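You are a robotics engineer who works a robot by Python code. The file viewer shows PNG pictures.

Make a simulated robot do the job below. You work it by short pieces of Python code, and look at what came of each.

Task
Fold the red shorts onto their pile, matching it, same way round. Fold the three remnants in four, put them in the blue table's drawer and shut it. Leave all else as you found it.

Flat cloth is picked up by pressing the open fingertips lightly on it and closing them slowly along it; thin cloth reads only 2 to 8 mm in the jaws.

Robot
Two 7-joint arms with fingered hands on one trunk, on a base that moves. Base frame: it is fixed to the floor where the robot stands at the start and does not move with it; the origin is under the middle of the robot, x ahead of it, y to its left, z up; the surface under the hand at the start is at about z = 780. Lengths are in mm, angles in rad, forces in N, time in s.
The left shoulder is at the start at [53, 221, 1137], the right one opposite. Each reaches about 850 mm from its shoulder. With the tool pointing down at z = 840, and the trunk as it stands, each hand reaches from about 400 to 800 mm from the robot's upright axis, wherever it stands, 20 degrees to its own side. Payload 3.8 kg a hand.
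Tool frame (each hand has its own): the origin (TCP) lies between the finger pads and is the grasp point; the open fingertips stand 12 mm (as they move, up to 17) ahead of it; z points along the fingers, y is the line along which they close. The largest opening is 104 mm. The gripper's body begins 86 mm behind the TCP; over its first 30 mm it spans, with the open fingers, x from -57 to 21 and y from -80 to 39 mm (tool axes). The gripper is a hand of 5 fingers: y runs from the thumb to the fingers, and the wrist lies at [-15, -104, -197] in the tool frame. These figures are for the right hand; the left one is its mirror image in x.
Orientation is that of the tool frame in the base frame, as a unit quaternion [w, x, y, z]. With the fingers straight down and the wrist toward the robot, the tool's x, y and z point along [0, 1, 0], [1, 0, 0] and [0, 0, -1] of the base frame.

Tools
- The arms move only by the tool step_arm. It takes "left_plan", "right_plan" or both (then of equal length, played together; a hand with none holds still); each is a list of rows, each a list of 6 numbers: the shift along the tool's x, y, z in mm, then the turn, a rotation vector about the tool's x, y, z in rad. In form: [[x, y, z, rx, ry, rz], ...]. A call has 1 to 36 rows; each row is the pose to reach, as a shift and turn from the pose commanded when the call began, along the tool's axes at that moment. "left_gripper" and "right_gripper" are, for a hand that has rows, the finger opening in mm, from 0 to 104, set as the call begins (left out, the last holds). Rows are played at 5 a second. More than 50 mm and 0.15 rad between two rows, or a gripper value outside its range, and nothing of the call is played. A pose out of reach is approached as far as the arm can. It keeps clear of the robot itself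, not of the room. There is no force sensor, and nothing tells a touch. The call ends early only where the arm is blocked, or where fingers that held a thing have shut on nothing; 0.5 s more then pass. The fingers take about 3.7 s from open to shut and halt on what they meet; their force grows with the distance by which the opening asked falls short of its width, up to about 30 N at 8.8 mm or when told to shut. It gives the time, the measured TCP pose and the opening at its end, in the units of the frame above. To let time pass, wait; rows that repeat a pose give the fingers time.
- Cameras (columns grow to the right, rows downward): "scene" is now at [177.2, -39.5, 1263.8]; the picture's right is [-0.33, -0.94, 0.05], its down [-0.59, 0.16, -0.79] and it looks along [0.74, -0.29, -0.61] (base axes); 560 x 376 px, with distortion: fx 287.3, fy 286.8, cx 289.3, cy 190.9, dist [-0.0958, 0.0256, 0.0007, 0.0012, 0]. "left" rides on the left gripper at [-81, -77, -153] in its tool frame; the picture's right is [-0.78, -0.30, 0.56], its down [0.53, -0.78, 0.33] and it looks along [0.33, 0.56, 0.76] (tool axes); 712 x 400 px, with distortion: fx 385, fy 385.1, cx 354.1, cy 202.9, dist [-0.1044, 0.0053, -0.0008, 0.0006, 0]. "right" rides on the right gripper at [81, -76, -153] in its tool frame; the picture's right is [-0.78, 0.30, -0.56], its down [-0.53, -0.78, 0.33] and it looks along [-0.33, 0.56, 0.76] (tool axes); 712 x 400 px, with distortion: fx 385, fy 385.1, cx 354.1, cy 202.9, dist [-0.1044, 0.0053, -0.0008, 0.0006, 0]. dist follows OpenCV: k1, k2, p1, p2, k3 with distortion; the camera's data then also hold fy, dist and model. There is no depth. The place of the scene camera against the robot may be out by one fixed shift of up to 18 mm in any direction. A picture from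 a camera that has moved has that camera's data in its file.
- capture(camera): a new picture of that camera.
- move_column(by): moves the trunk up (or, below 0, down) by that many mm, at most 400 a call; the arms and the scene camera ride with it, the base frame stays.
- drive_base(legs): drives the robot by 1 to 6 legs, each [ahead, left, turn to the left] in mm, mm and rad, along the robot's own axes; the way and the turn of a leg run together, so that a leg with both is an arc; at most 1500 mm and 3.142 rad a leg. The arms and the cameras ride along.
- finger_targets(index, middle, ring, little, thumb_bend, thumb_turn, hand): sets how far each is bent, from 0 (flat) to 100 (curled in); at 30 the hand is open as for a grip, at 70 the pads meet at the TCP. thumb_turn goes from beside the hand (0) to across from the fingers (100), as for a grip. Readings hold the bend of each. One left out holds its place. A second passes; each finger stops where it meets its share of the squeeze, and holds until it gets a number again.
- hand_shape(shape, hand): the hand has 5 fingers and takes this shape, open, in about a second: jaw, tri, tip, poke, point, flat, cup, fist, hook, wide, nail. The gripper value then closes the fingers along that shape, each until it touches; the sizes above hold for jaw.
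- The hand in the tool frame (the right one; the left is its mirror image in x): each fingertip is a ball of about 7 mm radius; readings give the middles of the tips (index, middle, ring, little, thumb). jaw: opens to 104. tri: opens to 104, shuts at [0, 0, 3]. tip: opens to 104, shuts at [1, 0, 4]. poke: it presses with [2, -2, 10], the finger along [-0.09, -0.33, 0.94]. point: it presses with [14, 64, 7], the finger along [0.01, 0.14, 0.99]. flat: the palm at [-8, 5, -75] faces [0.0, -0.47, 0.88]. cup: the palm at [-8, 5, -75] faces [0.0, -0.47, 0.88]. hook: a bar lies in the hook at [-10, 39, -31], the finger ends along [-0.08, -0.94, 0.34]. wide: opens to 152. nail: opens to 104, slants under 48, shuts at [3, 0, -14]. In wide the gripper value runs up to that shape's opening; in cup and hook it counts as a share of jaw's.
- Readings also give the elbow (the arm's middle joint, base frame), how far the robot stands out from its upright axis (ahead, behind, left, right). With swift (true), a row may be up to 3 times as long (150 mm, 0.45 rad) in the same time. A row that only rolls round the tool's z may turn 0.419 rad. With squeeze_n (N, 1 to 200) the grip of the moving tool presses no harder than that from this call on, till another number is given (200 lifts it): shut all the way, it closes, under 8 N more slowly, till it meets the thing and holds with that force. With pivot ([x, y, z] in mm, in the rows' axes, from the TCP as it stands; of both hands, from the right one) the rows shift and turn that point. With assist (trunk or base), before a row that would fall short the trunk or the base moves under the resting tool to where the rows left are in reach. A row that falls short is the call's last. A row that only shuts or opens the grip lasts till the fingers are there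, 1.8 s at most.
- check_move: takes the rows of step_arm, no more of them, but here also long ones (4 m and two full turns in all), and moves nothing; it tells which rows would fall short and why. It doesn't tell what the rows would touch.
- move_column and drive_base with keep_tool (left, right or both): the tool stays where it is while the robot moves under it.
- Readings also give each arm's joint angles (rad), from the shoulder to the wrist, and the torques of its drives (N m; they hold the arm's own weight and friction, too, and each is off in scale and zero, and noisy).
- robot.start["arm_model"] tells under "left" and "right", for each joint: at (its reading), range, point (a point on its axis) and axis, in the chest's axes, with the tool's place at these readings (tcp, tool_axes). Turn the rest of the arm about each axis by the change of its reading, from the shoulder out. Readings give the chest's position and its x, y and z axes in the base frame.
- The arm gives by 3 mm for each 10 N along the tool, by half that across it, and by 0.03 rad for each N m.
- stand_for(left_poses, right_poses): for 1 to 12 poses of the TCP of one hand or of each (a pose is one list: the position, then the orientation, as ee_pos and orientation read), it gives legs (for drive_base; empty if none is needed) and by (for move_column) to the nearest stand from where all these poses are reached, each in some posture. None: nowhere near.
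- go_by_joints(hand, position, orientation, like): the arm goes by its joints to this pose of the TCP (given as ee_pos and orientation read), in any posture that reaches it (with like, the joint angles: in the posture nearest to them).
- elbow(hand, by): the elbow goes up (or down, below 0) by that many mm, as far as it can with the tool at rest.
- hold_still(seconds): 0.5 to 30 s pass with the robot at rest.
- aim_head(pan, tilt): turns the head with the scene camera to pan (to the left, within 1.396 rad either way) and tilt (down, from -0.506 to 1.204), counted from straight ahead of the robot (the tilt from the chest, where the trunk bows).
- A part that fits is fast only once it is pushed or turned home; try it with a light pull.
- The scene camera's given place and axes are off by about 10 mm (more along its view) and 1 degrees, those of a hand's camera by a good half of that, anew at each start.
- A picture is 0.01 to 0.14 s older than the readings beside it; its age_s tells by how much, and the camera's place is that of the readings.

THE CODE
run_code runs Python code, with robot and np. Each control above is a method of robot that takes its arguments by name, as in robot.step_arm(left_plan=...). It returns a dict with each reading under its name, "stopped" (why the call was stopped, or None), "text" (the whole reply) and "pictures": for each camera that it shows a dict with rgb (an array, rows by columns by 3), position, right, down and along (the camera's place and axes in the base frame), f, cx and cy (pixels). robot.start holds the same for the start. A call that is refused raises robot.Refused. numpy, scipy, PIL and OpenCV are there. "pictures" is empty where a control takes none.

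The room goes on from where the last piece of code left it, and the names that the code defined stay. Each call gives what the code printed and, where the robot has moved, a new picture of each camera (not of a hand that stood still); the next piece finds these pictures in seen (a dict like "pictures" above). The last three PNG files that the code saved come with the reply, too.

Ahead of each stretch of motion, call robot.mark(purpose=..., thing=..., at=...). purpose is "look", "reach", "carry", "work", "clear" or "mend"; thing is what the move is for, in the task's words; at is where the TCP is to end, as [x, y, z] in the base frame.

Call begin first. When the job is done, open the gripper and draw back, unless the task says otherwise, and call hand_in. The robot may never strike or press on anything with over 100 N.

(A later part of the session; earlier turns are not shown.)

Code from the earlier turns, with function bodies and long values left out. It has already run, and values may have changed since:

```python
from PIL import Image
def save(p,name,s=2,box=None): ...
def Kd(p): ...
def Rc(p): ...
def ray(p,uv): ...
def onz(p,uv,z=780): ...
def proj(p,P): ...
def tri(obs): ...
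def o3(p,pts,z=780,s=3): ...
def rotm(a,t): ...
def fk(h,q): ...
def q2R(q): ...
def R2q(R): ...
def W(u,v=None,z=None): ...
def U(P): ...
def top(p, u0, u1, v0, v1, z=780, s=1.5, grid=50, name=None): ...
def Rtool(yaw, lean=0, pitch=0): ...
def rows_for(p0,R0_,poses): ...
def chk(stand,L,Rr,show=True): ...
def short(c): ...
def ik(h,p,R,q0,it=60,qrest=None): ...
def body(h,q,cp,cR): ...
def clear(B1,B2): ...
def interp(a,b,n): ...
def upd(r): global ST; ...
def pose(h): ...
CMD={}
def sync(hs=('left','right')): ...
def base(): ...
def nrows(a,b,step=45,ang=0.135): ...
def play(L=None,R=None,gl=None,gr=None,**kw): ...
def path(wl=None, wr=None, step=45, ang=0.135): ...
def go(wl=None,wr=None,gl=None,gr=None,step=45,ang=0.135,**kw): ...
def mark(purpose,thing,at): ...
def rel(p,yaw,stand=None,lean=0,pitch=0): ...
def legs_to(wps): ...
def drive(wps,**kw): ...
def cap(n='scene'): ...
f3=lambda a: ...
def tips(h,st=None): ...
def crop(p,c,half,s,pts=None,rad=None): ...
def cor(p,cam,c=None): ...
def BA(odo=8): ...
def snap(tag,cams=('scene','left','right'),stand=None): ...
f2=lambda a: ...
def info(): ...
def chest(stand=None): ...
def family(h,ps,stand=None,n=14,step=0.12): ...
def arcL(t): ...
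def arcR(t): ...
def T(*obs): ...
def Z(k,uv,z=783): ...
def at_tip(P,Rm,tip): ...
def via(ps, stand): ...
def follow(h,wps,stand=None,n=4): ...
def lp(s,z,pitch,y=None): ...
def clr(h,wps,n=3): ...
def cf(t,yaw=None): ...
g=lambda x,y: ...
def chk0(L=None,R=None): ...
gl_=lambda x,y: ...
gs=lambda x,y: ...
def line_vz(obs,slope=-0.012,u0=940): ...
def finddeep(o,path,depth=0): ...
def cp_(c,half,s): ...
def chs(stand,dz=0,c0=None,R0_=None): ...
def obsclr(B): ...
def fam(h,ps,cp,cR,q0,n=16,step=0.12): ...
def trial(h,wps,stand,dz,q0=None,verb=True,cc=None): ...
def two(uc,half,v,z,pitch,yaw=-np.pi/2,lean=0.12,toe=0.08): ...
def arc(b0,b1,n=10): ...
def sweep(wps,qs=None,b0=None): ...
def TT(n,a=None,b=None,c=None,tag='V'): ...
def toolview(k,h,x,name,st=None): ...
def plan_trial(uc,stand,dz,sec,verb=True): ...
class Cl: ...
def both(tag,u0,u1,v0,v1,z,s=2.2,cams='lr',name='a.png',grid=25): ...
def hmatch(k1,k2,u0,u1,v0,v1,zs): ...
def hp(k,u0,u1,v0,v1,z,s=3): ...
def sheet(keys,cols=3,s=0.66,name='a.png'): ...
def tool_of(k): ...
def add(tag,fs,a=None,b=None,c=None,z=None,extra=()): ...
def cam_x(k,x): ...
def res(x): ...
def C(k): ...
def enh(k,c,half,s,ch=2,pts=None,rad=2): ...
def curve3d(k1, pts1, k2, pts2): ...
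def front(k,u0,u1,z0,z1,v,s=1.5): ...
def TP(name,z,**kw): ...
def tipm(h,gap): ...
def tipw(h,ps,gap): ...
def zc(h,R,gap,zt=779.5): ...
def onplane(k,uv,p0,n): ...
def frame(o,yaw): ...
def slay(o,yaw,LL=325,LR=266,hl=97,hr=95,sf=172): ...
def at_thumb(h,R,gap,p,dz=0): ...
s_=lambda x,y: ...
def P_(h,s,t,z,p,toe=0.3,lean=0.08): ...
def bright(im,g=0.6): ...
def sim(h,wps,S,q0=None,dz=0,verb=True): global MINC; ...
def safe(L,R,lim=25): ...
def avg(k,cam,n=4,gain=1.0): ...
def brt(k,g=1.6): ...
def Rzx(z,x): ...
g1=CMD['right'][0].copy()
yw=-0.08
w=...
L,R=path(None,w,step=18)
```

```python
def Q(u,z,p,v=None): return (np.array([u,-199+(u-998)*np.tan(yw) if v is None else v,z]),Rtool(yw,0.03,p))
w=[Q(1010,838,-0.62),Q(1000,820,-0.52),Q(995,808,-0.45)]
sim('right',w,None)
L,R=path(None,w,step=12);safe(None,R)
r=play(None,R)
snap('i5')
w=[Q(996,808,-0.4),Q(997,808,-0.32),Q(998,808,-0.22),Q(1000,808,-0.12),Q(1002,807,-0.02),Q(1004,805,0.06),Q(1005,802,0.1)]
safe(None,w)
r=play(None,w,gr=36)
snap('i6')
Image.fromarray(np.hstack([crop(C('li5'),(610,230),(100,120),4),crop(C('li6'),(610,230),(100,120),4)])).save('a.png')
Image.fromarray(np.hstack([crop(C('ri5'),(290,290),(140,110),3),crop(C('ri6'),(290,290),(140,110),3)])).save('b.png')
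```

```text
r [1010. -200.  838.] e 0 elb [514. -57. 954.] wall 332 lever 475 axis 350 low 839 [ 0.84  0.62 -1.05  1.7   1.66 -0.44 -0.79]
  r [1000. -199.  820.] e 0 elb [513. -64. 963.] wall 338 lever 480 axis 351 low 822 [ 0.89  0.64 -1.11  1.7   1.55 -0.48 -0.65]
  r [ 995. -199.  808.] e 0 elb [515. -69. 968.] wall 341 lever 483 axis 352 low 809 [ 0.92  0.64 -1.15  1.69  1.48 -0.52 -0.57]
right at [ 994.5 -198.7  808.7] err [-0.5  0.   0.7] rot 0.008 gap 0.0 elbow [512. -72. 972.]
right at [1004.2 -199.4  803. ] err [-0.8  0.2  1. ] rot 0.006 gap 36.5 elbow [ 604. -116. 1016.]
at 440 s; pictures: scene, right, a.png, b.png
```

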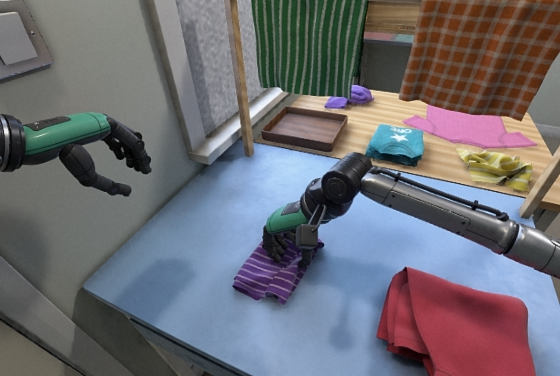

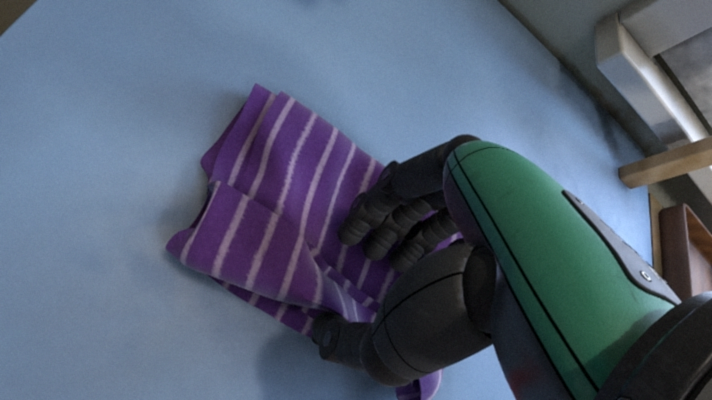

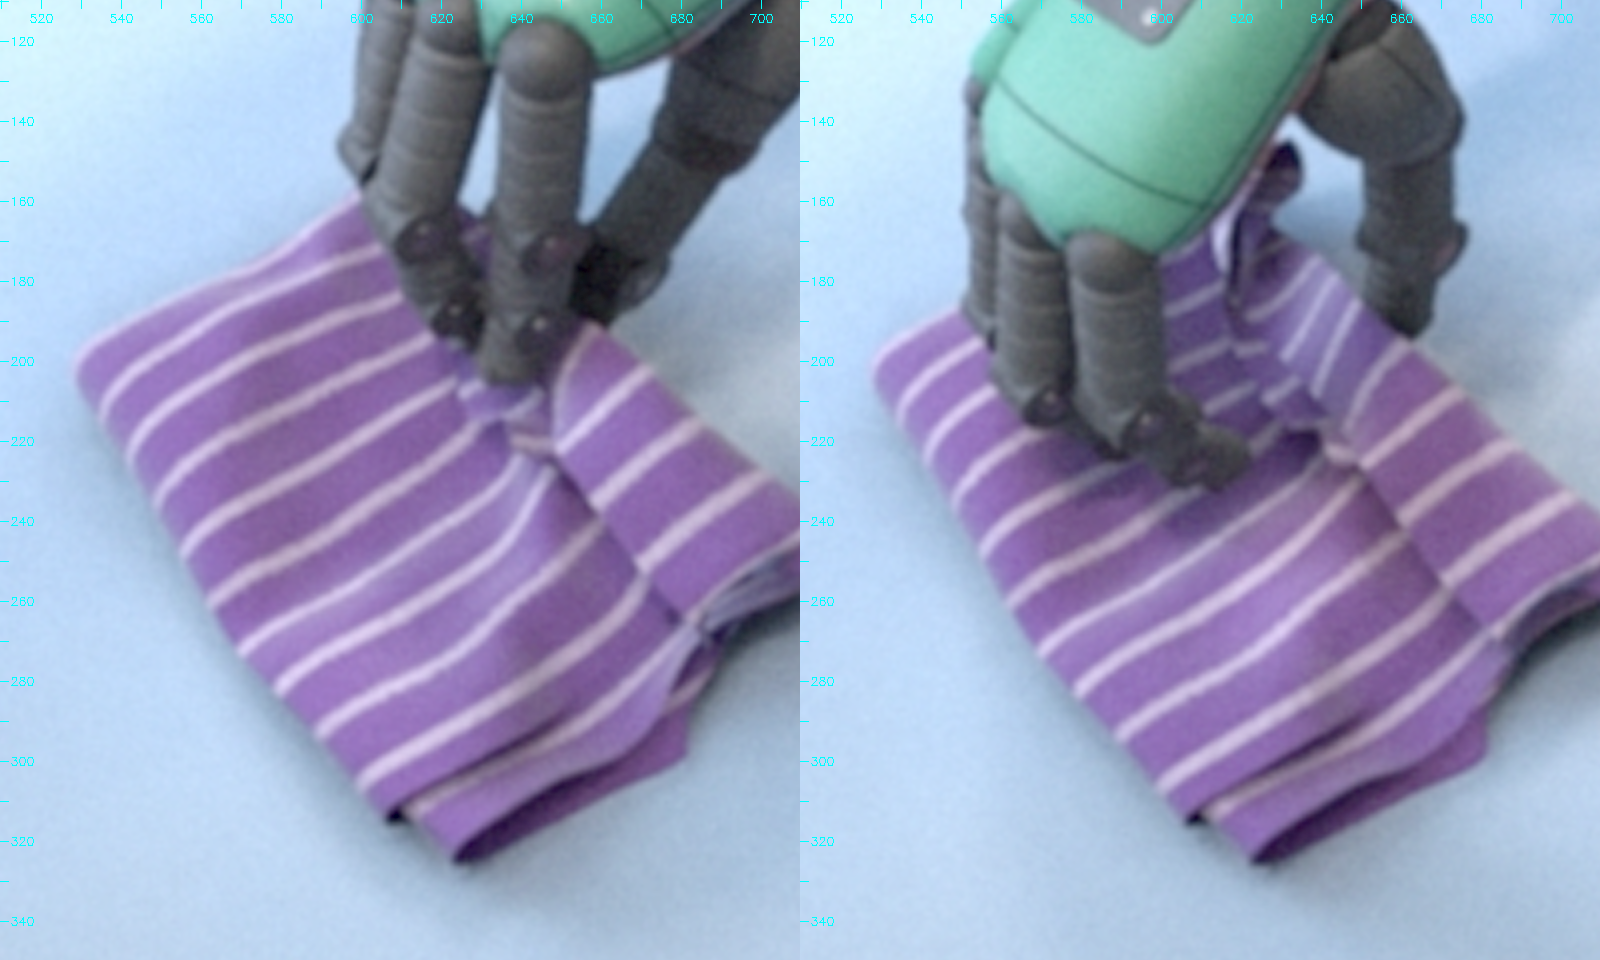

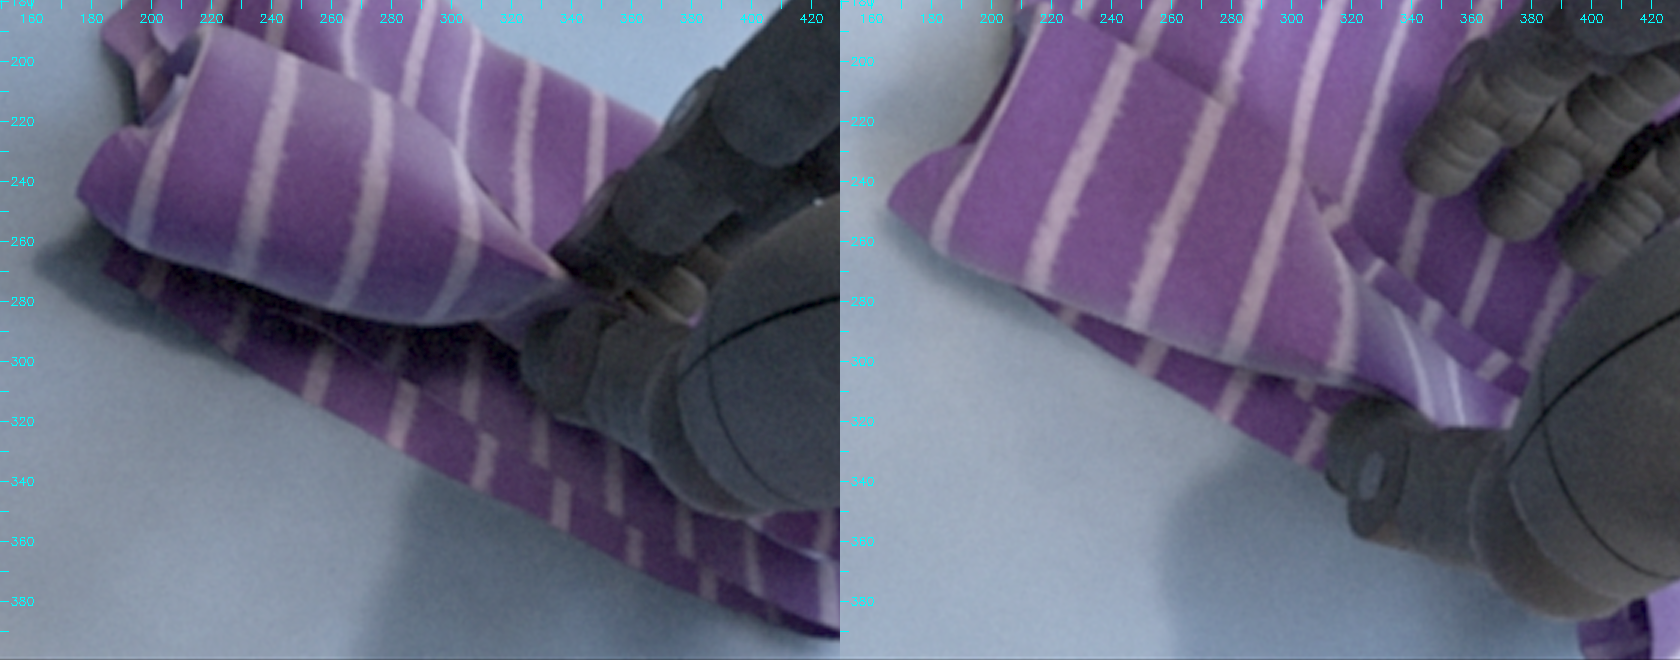

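```python
w=[Q(1004,799,0.12),Q(996,798,0.14),Q(986,798,0.14),Q(975,798,0.14),Q(964,798,0.14),Q(953,798,0.14),Q(942,799,0.14),Q(932,803,0.12),Q(926,818,0.1),Q(926,845,0.05),Q(935,875,0)]
sim('right',w[-4:],None);safe(None,w)
mark('work','purple remnant',w[-1][0])
r=play(None,w)
snap('i7')
Image.fromarray(np.hstack([top(C('li7'),920,1120,-310,-90,z=790,s=3),top(C('si7'),920,1120,-310,-90,z=790,s=3)])).save('a.png')
Image.fromarray(crop(C('ri7'),(300,200),(160,130),3)).save('b.png')
```

```text
r [ 932. -194.  803.] e 0 elb [ 537. -108. 1019.] wall 373 lever 495 axis 358 low 792 [ 1.21  0.6  -1.31  1.71  1.27 -1.07 -0.17]
  r [ 926. -193.  818.] e 0 elb [ 527. -107. 1024.] wall 380 lever 502 axis 355 low 808 [ 1.21  0.64 -1.29  1.75  1.29 -1.07 -0.17]
  r [ 926. -193.  845.] e 0 elb [ 517. -107. 1030.] wall 383 lever 498 axis 353 low 836 [ 1.23  0.68 -1.25  1.8   1.32 -1.07 -0.16]
  r [ 935. -194.  875.] e 0 elb [ 516. -109. 1037.] wall 378 lever 489 axis 353 low 868 [ 1.25  0.68 -1.21  1.83  1.35 -1.07 -0.15]
right at [ 934.8 -193.8  875.8] err [-0.2  0.1  0.8] rot 0.007 gap 36.5 elbow [ 516. -111. 1041.]
at 442 s; pictures: scene, right, a.png, b.png
```

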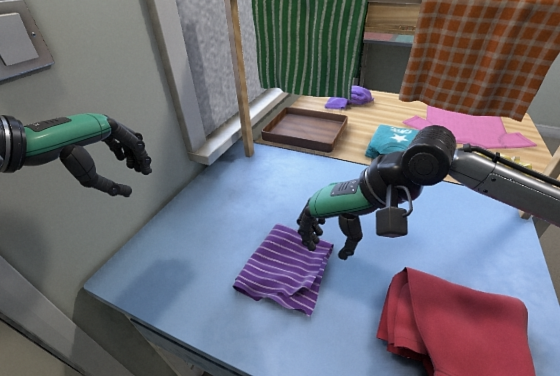

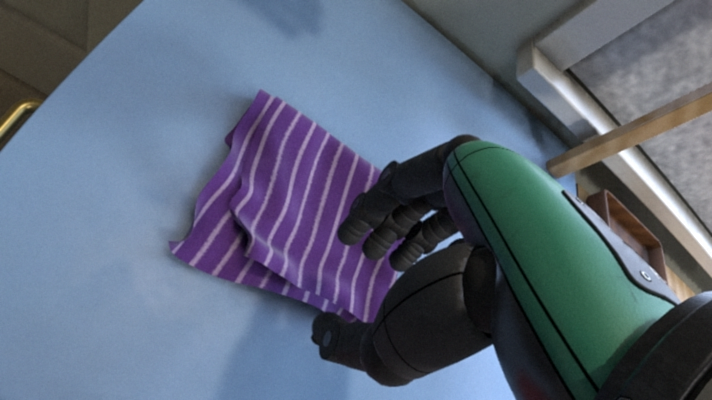

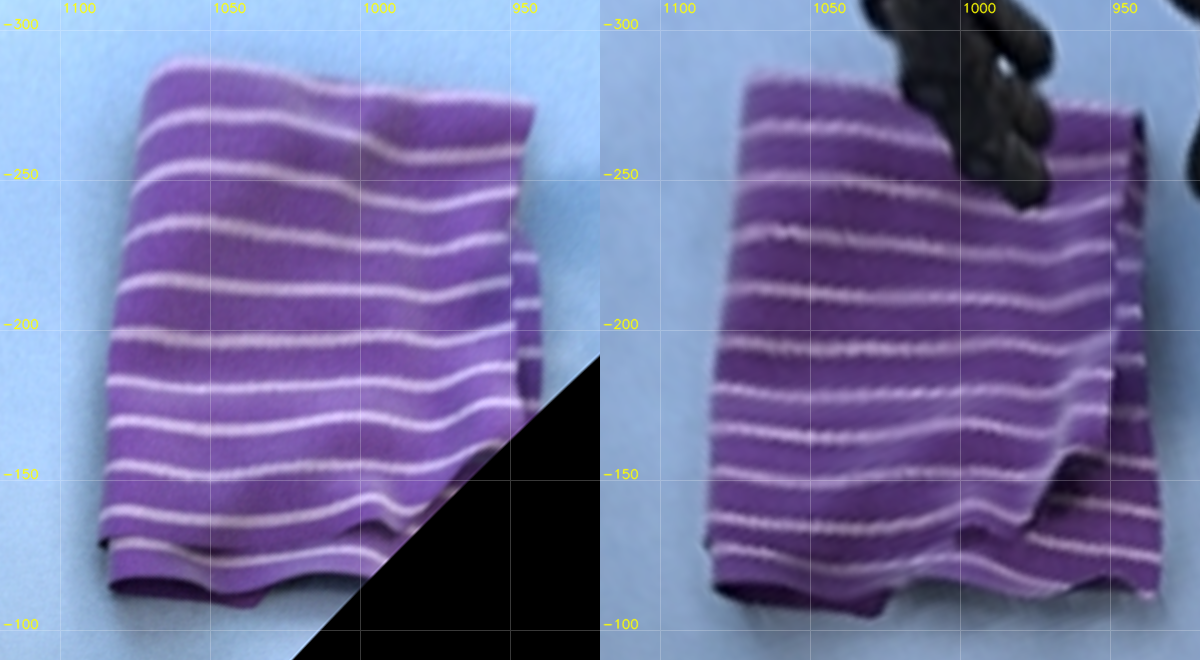

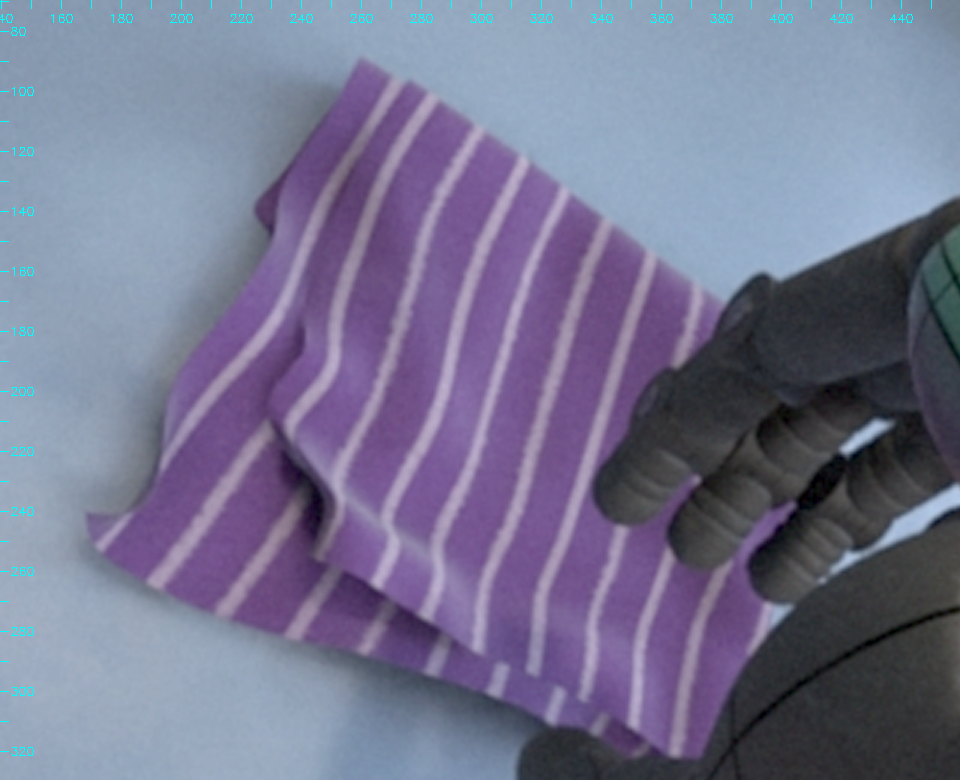

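```python
w=[Q(985,850,0.12),Q(1018,818,0.2),Q(1020,804,0.2),Q(1020,799.3,0.2)]
L,R=path(None,w,step=[25,20,8,3])
R+=[Q(1020+5.5*k,799.3,0.2) for k in range(1,7)]
print(tipw('right',R[-1],36.5).round());safe(None,R)
mark('work','purple remnant',R[-1][0])
r=play(None,R);info()
snap('i8')
Image.fromarray(np.hstack([top(C('li8'),920,1120,-310,-90,z=790,s=3),top(C('si8'),920,1120,-310,-90,z=790,s=3)])).save('a.png')
```

```text
[[1078. -200.  790.]
 [1077. -216.  790.]
 [1076. -233.  793.]
 [1079. -248.  805.]
 [1027. -201.  802.]]
right at [1052.3 -203.7  799.5] err [-0.7 -0.3  0.2] rot 0.010 gap 36.5 elbow [ 677. -113. 1032.]
left tq [8.11, 3.9, 4.5, 3.52, 0.17, 0.87, 0.04] bend [61.0, 61.0, 61.0, 61.0, 60.0, 100.0] tipz [1010.2 1009.3 1010.8 1020.2  996.8]
right tq [15.62, -1.5, 6.69, 2.94, 0.04, 0.66, -0.05] bend [56.0, 56.0, 56.0, 56.0, 55.0, 100.0] tipz [784.5 783.6 786.9 797.6 794.9]
at 446 s; pictures: scene, right, a.png
```

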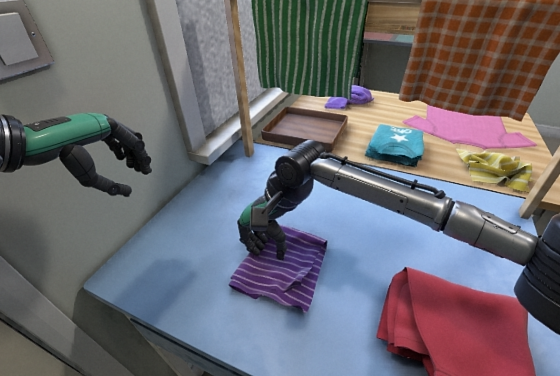

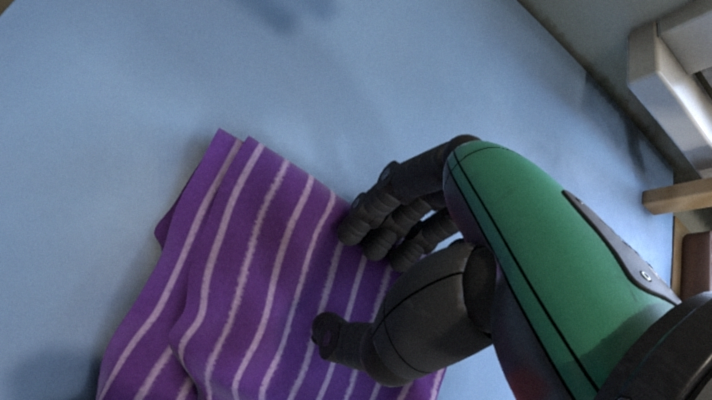

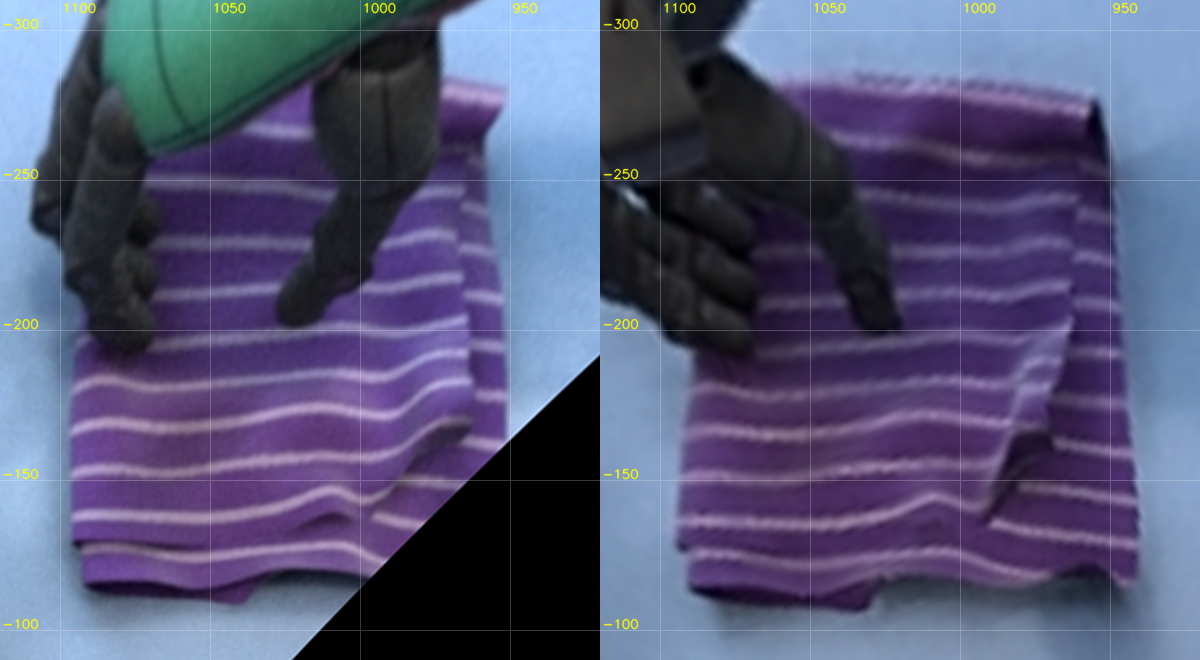

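```python
R=[Q(1052,810,0.2),Q(1040,818,0.2),Q(1022,815,0.2),Q(1018,805,0.2),Q(1018,799.5,0.2),Q(1018,797.8,0.2)]+[Q(1018+5*k,797.8,0.2) for k in range(1,6)]
safe(None,R)
r=play(None,R);info()
snap('i9')
Image.fromarray(np.hstack([top(C('li9'),920,1120,-310,-90,z=790,s=3),top(C('si9'),920,1120,-310,-90,z=790,s=3)])).save('a.png')
```

```text
right at [1042.1 -203.4  798.7] err [-0.9 -0.8  0.9] rot 0.010 gap 36.5 elbow [ 665. -115. 1028.]
left tq [8.32, 4.09, 4.72, 3.5, 0.17, 0.91, 0.06] bend [61.0, 61.0, 61.0, 61.0, 60.0, 100.0] tipz [1010.2 1009.3 1010.8 1020.2  996.8]
right tq [15.85, -2.08, 6.66, 3.02, -0.06, 0.68, 0.05] bend [56.0, 56.0, 56.0, 56.0, 55.0, 100.0] tipz [783.7 782.8 786.1 796.8 794.1]
at 449 s; pictures: scene, right, a.png
```

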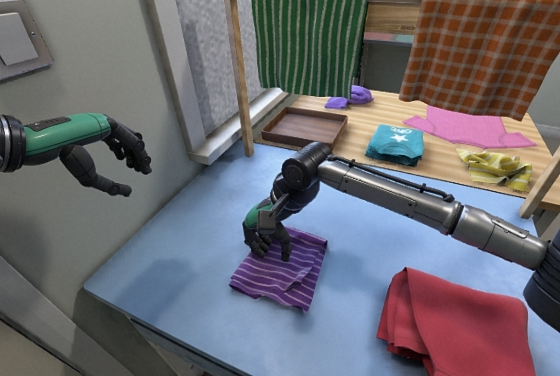

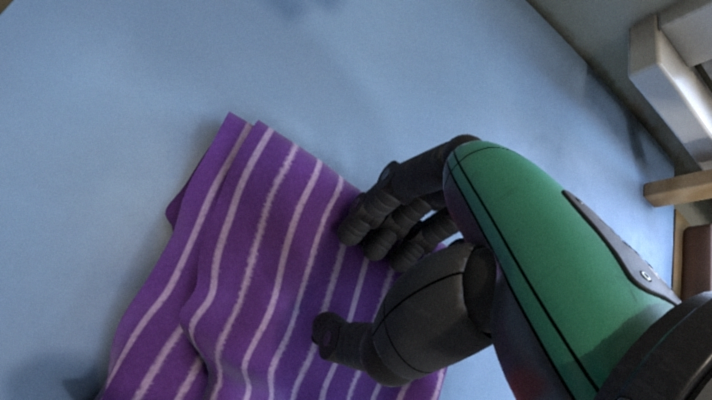

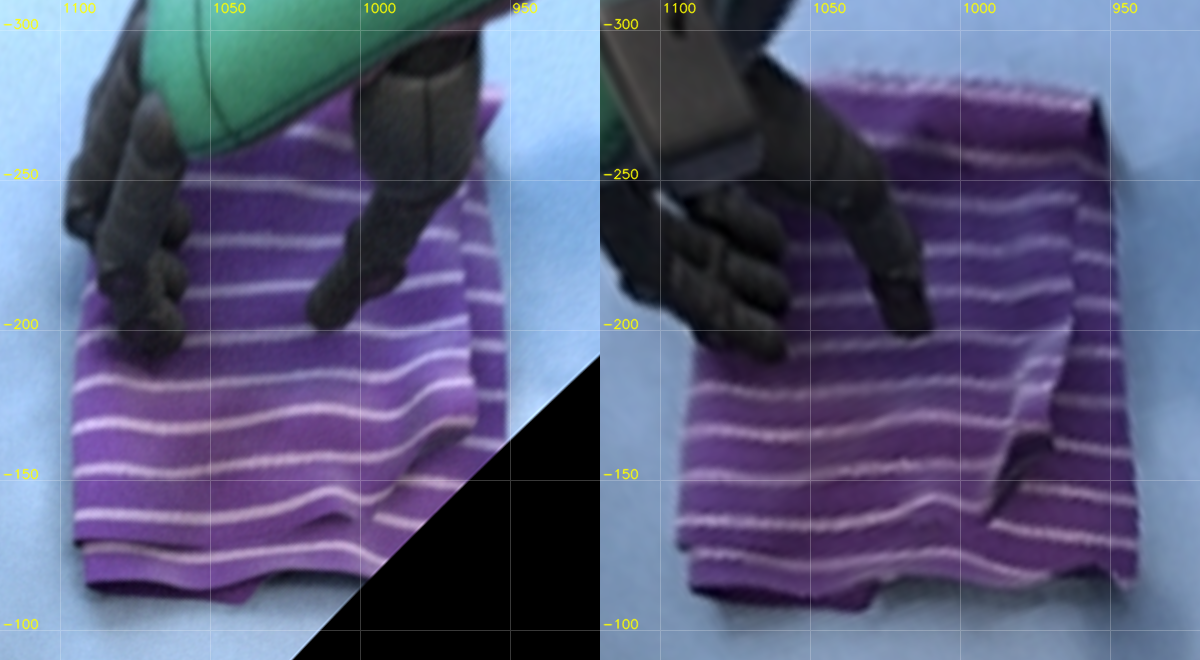

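```python
Rp_=Rtool(-0.05,0.06,0.1);zp=zc('right',Rp_,20)+1.0
def at_index(h,R,gap,p,z):
    t=(tipm(h,gap)@R.T)[0];return np.array([p[0]-t[0],p[1]-t[1],z])
p0=at_index('right',Rp_,20,(930,-140),zp);print(p0,tipw('right',(p0,Rp_),20).round())
w=[Q(1040,822,0.2),(p0+[40,-10,42],Rp_),(p0+[0,0,22],Rp_),(p0,Rp_)]
L,R=path(None,w,step=[12,30,22,8])
R+=[(p0+[6*k,0,0],Rp_) for k in range(1,7)]
sim('right',[w[-1]],None);safe(None,R)
mark('work','purple remnant',R[-1][0])
r=play(None,R,gr=20);info()
snap('j0')
Image.fromarray(np.hstack([top(C('lj0'),920,1120,-310,-90,z=790,s=3),top(C('rj0'),920,1120,-310,-90,z=790,s=3)])).save('a.png')
```

```text
[ 912.76 -145.01  792.29] [[ 930. -140.  786.]
 [ 929. -157.  786.]
 [ 929. -173.  789.]
 [ 931. -189.  800.]
 [ 895. -144.  791.]]
  r [ 913. -145.  792.] e 0 elb [ 506.  -96. 1015.] wall 393 lever 488 axis 312 low 782 [ 1.15  0.71 -1.34  1.89  1.24 -1.02 -0.11]
right at [ 948.1 -145.3  793.2] err [-0.7 -0.3  0.9] rot 0.005 gap 19.5 elbow [ 539. -106. 1012.]
left tq [8.55, 4.19, 4.63, 3.54, 0.14, 0.87, 0.05] bend [61.0, 61.0, 61.0, 61.0, 60.0, 100.0] tipz [1010.2 1009.3 1010.8 1020.2  996.8]
right tq [13.82, -0.03, 7.26, 3.59, 0.02, 0.63, 0.05] bend [62.0, 62.0, 62.0, 62.0, 63.0, 100.0] tipz [780.6 780.  782.5 793.2 785.5]
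at 453 s; pictures: scene, right, a.png
```

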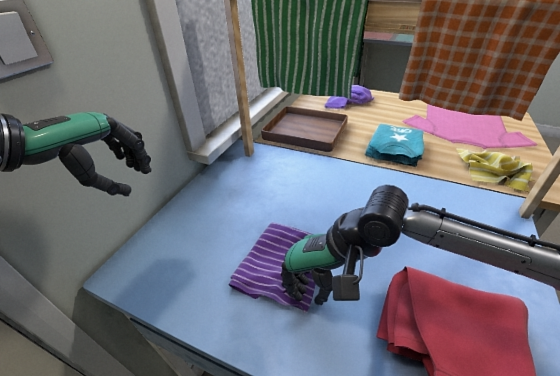

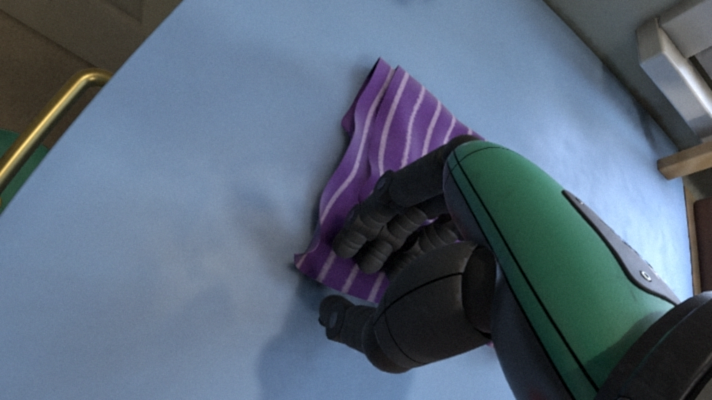

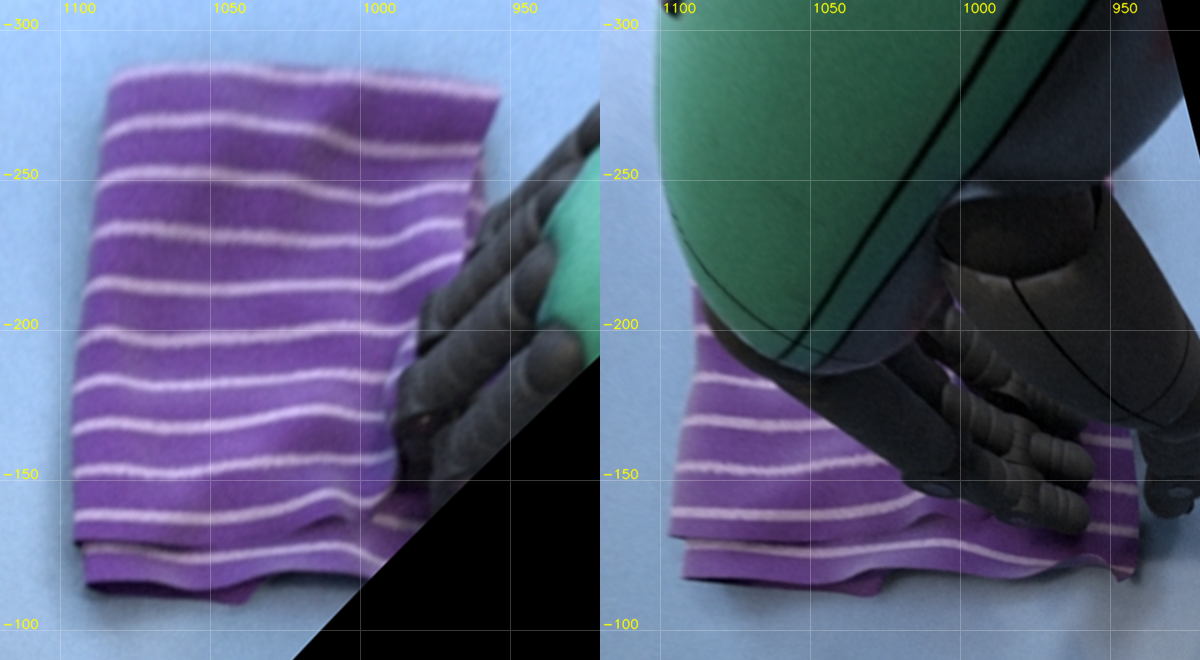

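```python
Rt=Rtool(-0.05,0.0,-0.2);gp=70
p1=at_thumb('right',Rt,gp,(1022,-123));p1[2]=zc('right',Rt,gp)+1.2;print(p1,tipw('right',(p1,Rt),gp).round())
c0=CMD['right'][0]
w=[(c0+[0,0,14],Rp_),(c0+[25,4,42],Rtool(-0.05,0.03,0)),(p1+[-10,0,40],Rt),(p1+[0,0,18],Rt),(p1+[0,0,4],Rt),(p1,Rt)]
L,R=path(None,w,step=[8,18,22,12,7,4]);safe(None,R)
r=play(None,R,gr=gp);info()
snap('j1')
R=[(p1+[4.5*k,0,0],Rt) for k in range(1,4)]
r=play(None,R)
snap('j2')
Image.fromarray(np.hstack([top(C('sj1'),920,1120,-310,-90,z=786,s=3),top(C('sj2'),920,1120,-310,-90,z=786,s=3)])).save('a.png')
Image.fromarray(np.hstack([crop(C('rj1'),(300,320),(110,80),3),crop(C('rj2'),(300,320),(110,80),3)])).save('b.png')
```

```text
[1063.05 -125.05  797.39] [[1106. -122.  801.]
 [1105. -138.  802.]
 [1104. -155.  806.]
 [1102. -169.  819.]
 [1022. -123.  786.]]
right at [1062.9 -125.9  798.2] err [-0.2 -0.9  0.8] rot 0.005 gap 69.6 elbow [593. -95. 979.]
left tq [8.17, 4.05, 4.52, 3.67, 0.13, 0.9, 0.04] bend [61.0, 61.0, 61.0, 61.0, 60.0, 100.0] tipz [1010.3 1009.4 1010.9 1020.4  996.9]
right tq [13.0, -1.78, 6.19, 3.92, -0.06, 0.73, 0.07] bend [43.0, 43.0, 43.0, 44.0, 43.0, 99.0] tipz [795.2 795.1 799.7 812.1 779.7]
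right at [1076.3 -125.3  798.2] err [-0.3 -0.2  0.8] rot 0.005 gap 69.0 elbow [608. -95. 979.]
at 457 s; pictures: scene, right, a.png, b.png
```

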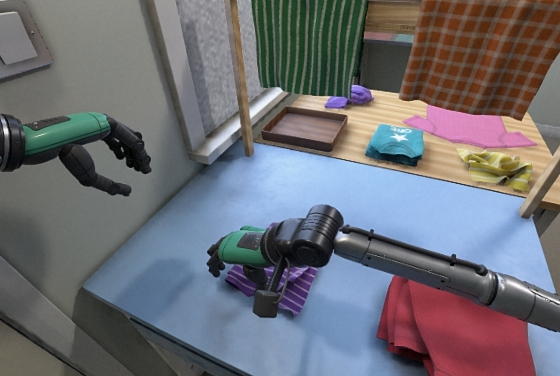

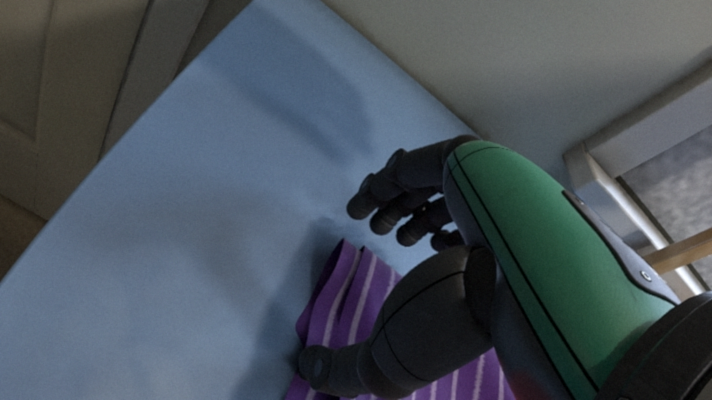

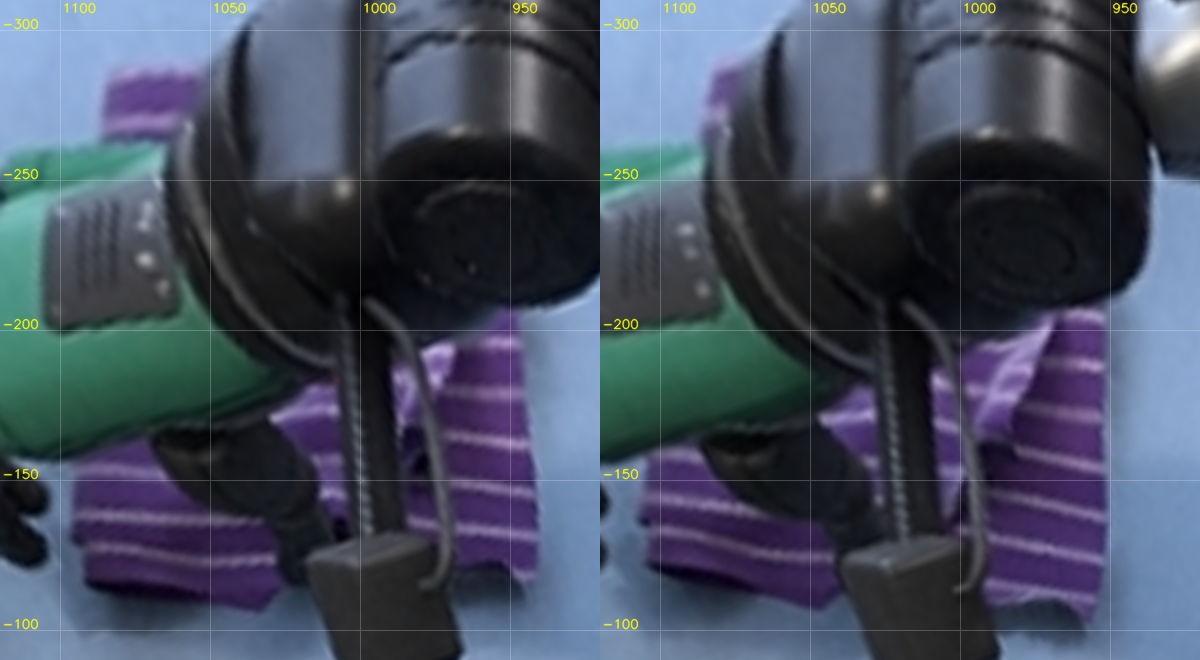

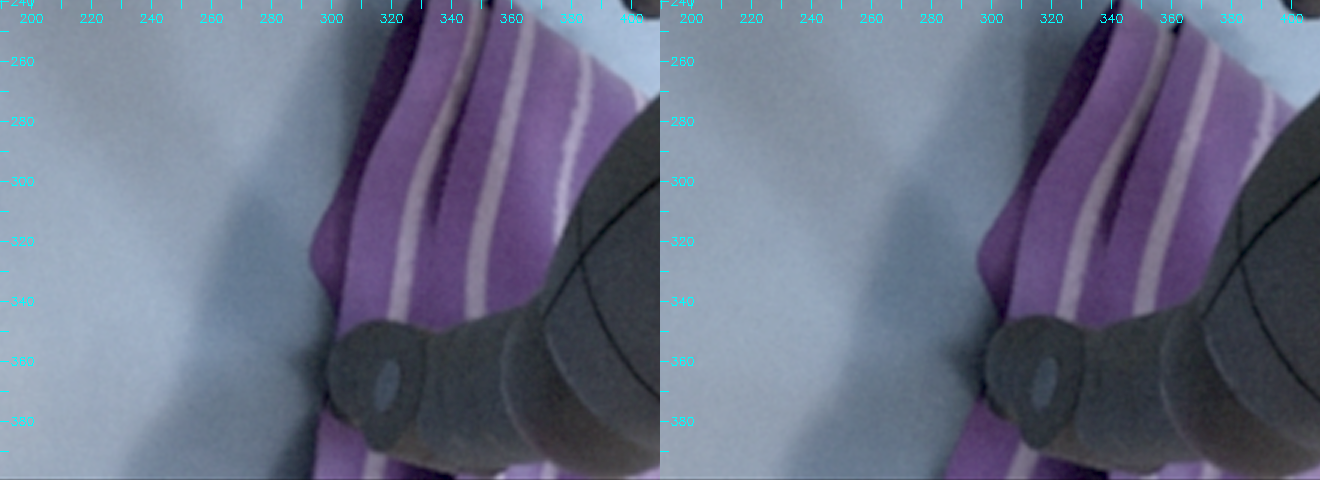

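```python
c0=CMD['right'][0]
p2=at_thumb('right',Rt,gp,(1060,-165));p2[2]=zc('right',Rt,gp)+7.5
R=[(c0+[0,0,10],Rt),(c0+[8,-15,22],Rt),(p2+[0,5,14],Rt),(p2+[0,0,5],Rt),(p2,Rt)]+[(p2+[5*k,-0.8*k,0],Rt) for k in range(1,7)]
R+=[(R[-1][0]+[2,0,14],Rt),(R[-1][0]+[2,-5,40],Rt),(R[-1][0]+[-15,-30,75],Rt),(R[-1][0]+[-50,-65,105],Rt),(R[-1][0]+[-90,-90,120],Rt)]
safe(None,R)
r=play(None,R)
snap('j3')
Image.fromarray(np.hstack([top(C('lj3'),920,1140,-310,-80,z=788,s=3),top(C('sj3'),920,1140,-310,-80,z=788,s=3)])).save('a.png')
```

```text
Traceback (most recent call last):
  File "code224", line 6, in <module>
    r=play(None,R)
  File "code9", line 22, in play
    r=upd(robot.step_arm(**a))
          ~~~~~~~~~~~~~~^^^^^
Refused: row 15 steps farther than a row can; nothing moved
at 457 s; pictures: scene
```

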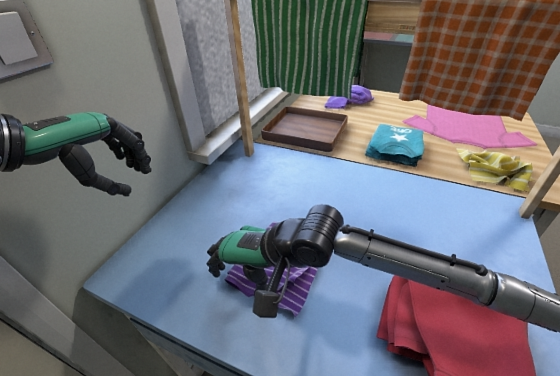

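```python
R=R[:12];e=R[-1]
R+=interp(e,(e[0]+[0,-5,35],Rt),1)+interp((e[0]+[0,-5,35],Rt),(np.array([880,-270,980.]),Rtool(-0.9,0.05,-0.4)),7)
safe(None,R)
r=play(None,R)
snap('j3')
Image.fromarray(np.hstack([top(C('lj3'),920,1140,-310,-80,z=788,s=3),top(C('sj3'),920,1140,-310,-80,z=788,s=3)])).save('a.png')
Image.fromarray(crop(C('sj3'),(275,265),(60,55),8)).save('b.png')
```

```text
right at [ 879.5 -269.4  981.2] err [-0.5  0.6  1.2] rot 0.008 gap 68.8 elbow [ 445.  -73. 1038.]
at 462 s; pictures: scene, right, a.png, b.png
```

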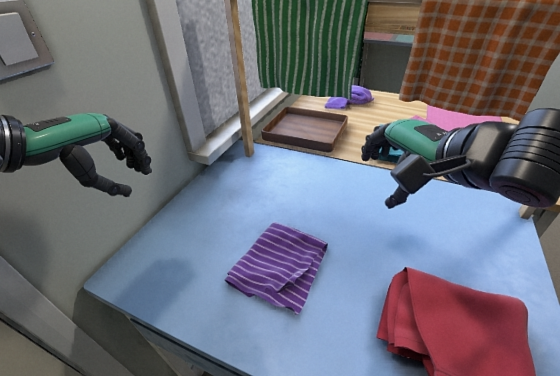

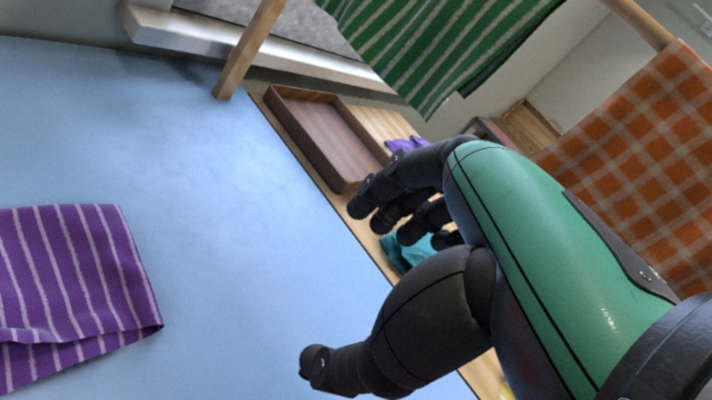

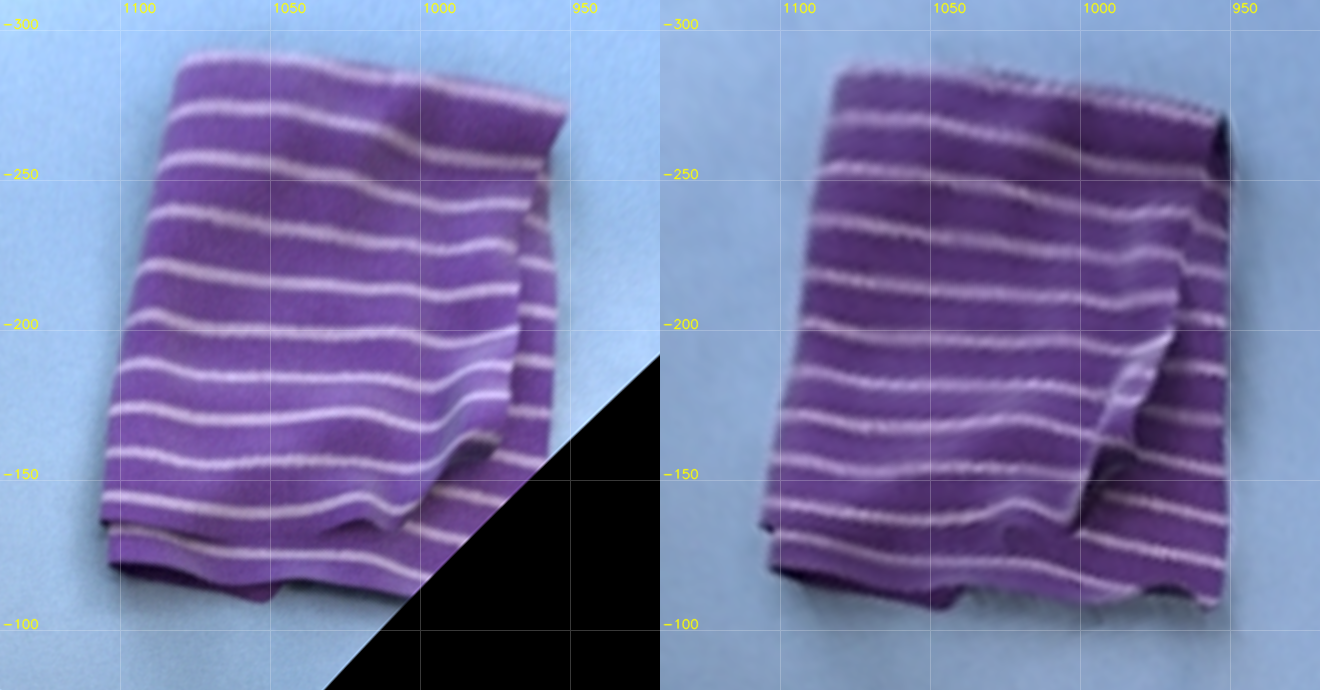

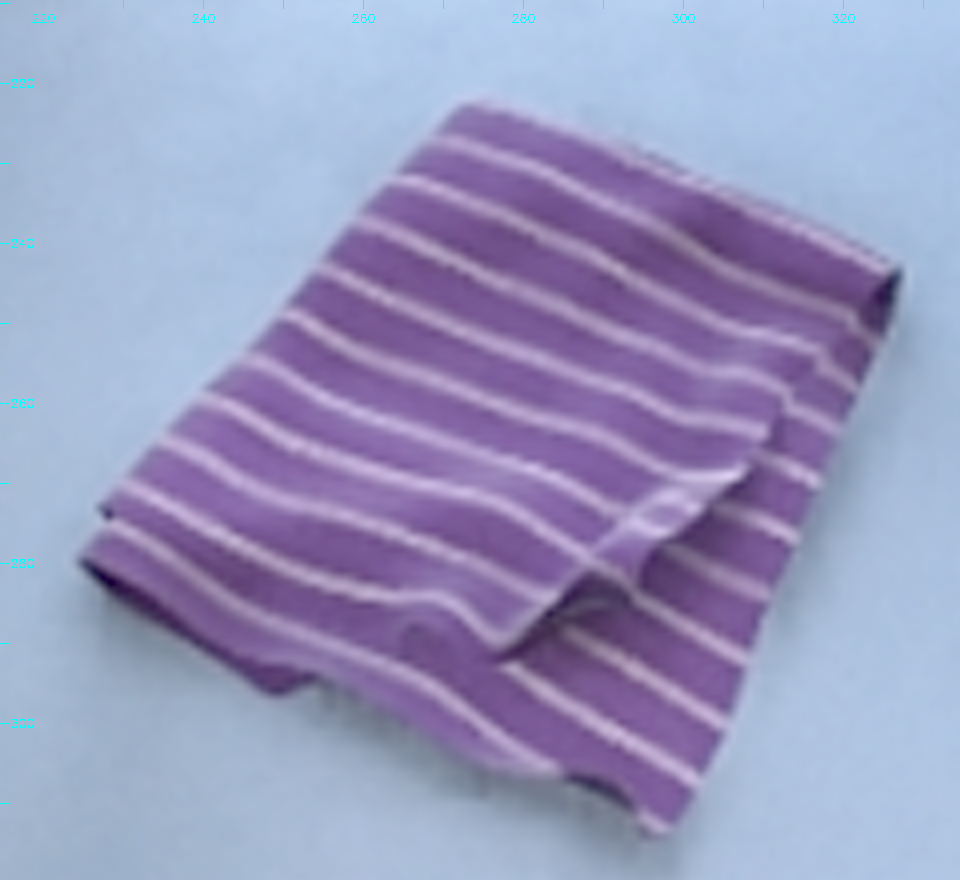

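```python
Rc=Rtool(-0.85,0.03,-0.35)
w=[(np.array([955,-125,850.]),Rc)]
L,R=path(None,w,step=35);sim('right',w,None);safe(None,R)
mark('mend','purple remnant',(985,-155,795))
r=play(None,R,gr=34)
snap('j4')
Image.fromarray(enh('rj4',(300,250),(120,110),5)).save('a.png')
Image.fromarray(enh('lj4',(650,270),(62,80),6)).save('b.png')
```

```text
r [ 955. -125.  850.] e 0 elb [507. -51. 950.] wall 393 lever 394 axis 225 low 850 [ 0.83  0.65 -1.28  2.29  0.   -1.24  1.11]
right at [ 954.8 -125.   850.7] err [-0.2 -0.   0.7] rot 0.007 gap 34.6 elbow [509. -52. 949.]
Traceback (most recent call last):
  File "code142", line 2, in enh
    p=C(k);q=dict(p);g=p['rgb'].astype(np.float32)
  File "code140", line 2, in C
    def C(k): return cam_x(k,XC)
                     ~~~~~^^^^^^
  File "code139", line 28, in cam_x
    p,cn=IM[k][0],IM[k][1];i={'scene':0,'left':6,'right':12}[cn];q=cor_old(p,cn,x[i:i+6])
                                                                   ~~~~~~~^^^^^^^^^^^^^^^
  File "code12", line 6, in cor
    R=Rc(p);R2=R@Rot.from_rotvec(c[3:]).as_matrix();q=dict(p)
TypeError: 'numpy.ndarray' object is not callable
at 464 s; pictures: scene, right
```

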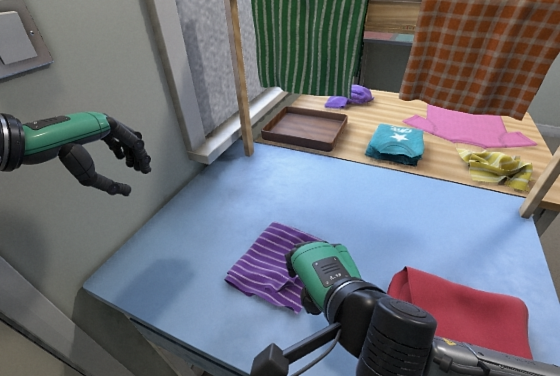

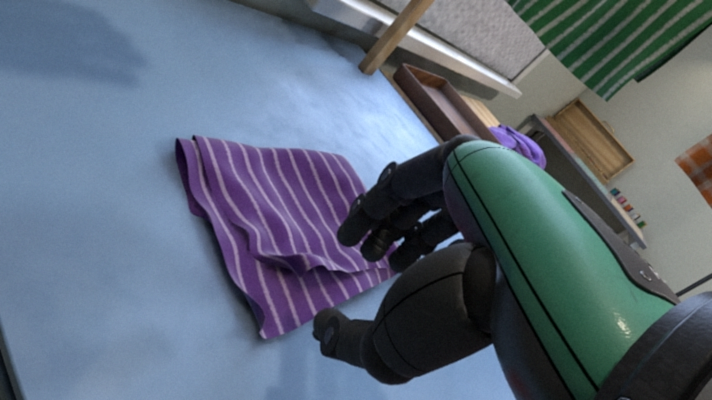

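```python
RCo=Rc
def Rc(p): return np.c_[np.array(p['right'],float),np.array(p['down'],float),np.array(p['along'],float)]
print(T(('lf5',(415,315)),('rf5',(78.5,50.5)),('sf5',(211.5,249))))
Image.fromarray(enh('rj4',(290,260),(80,80),7)).save('a.png')
Image.fromarray(enh('lj4',(650,270),(62,80),6)).save('b.png')
```

```text
(array([1133.9, -146.4,  777.2]), [0.7, 2.6, 2.0])
at 464 s; pictures: a.png, b.png
```

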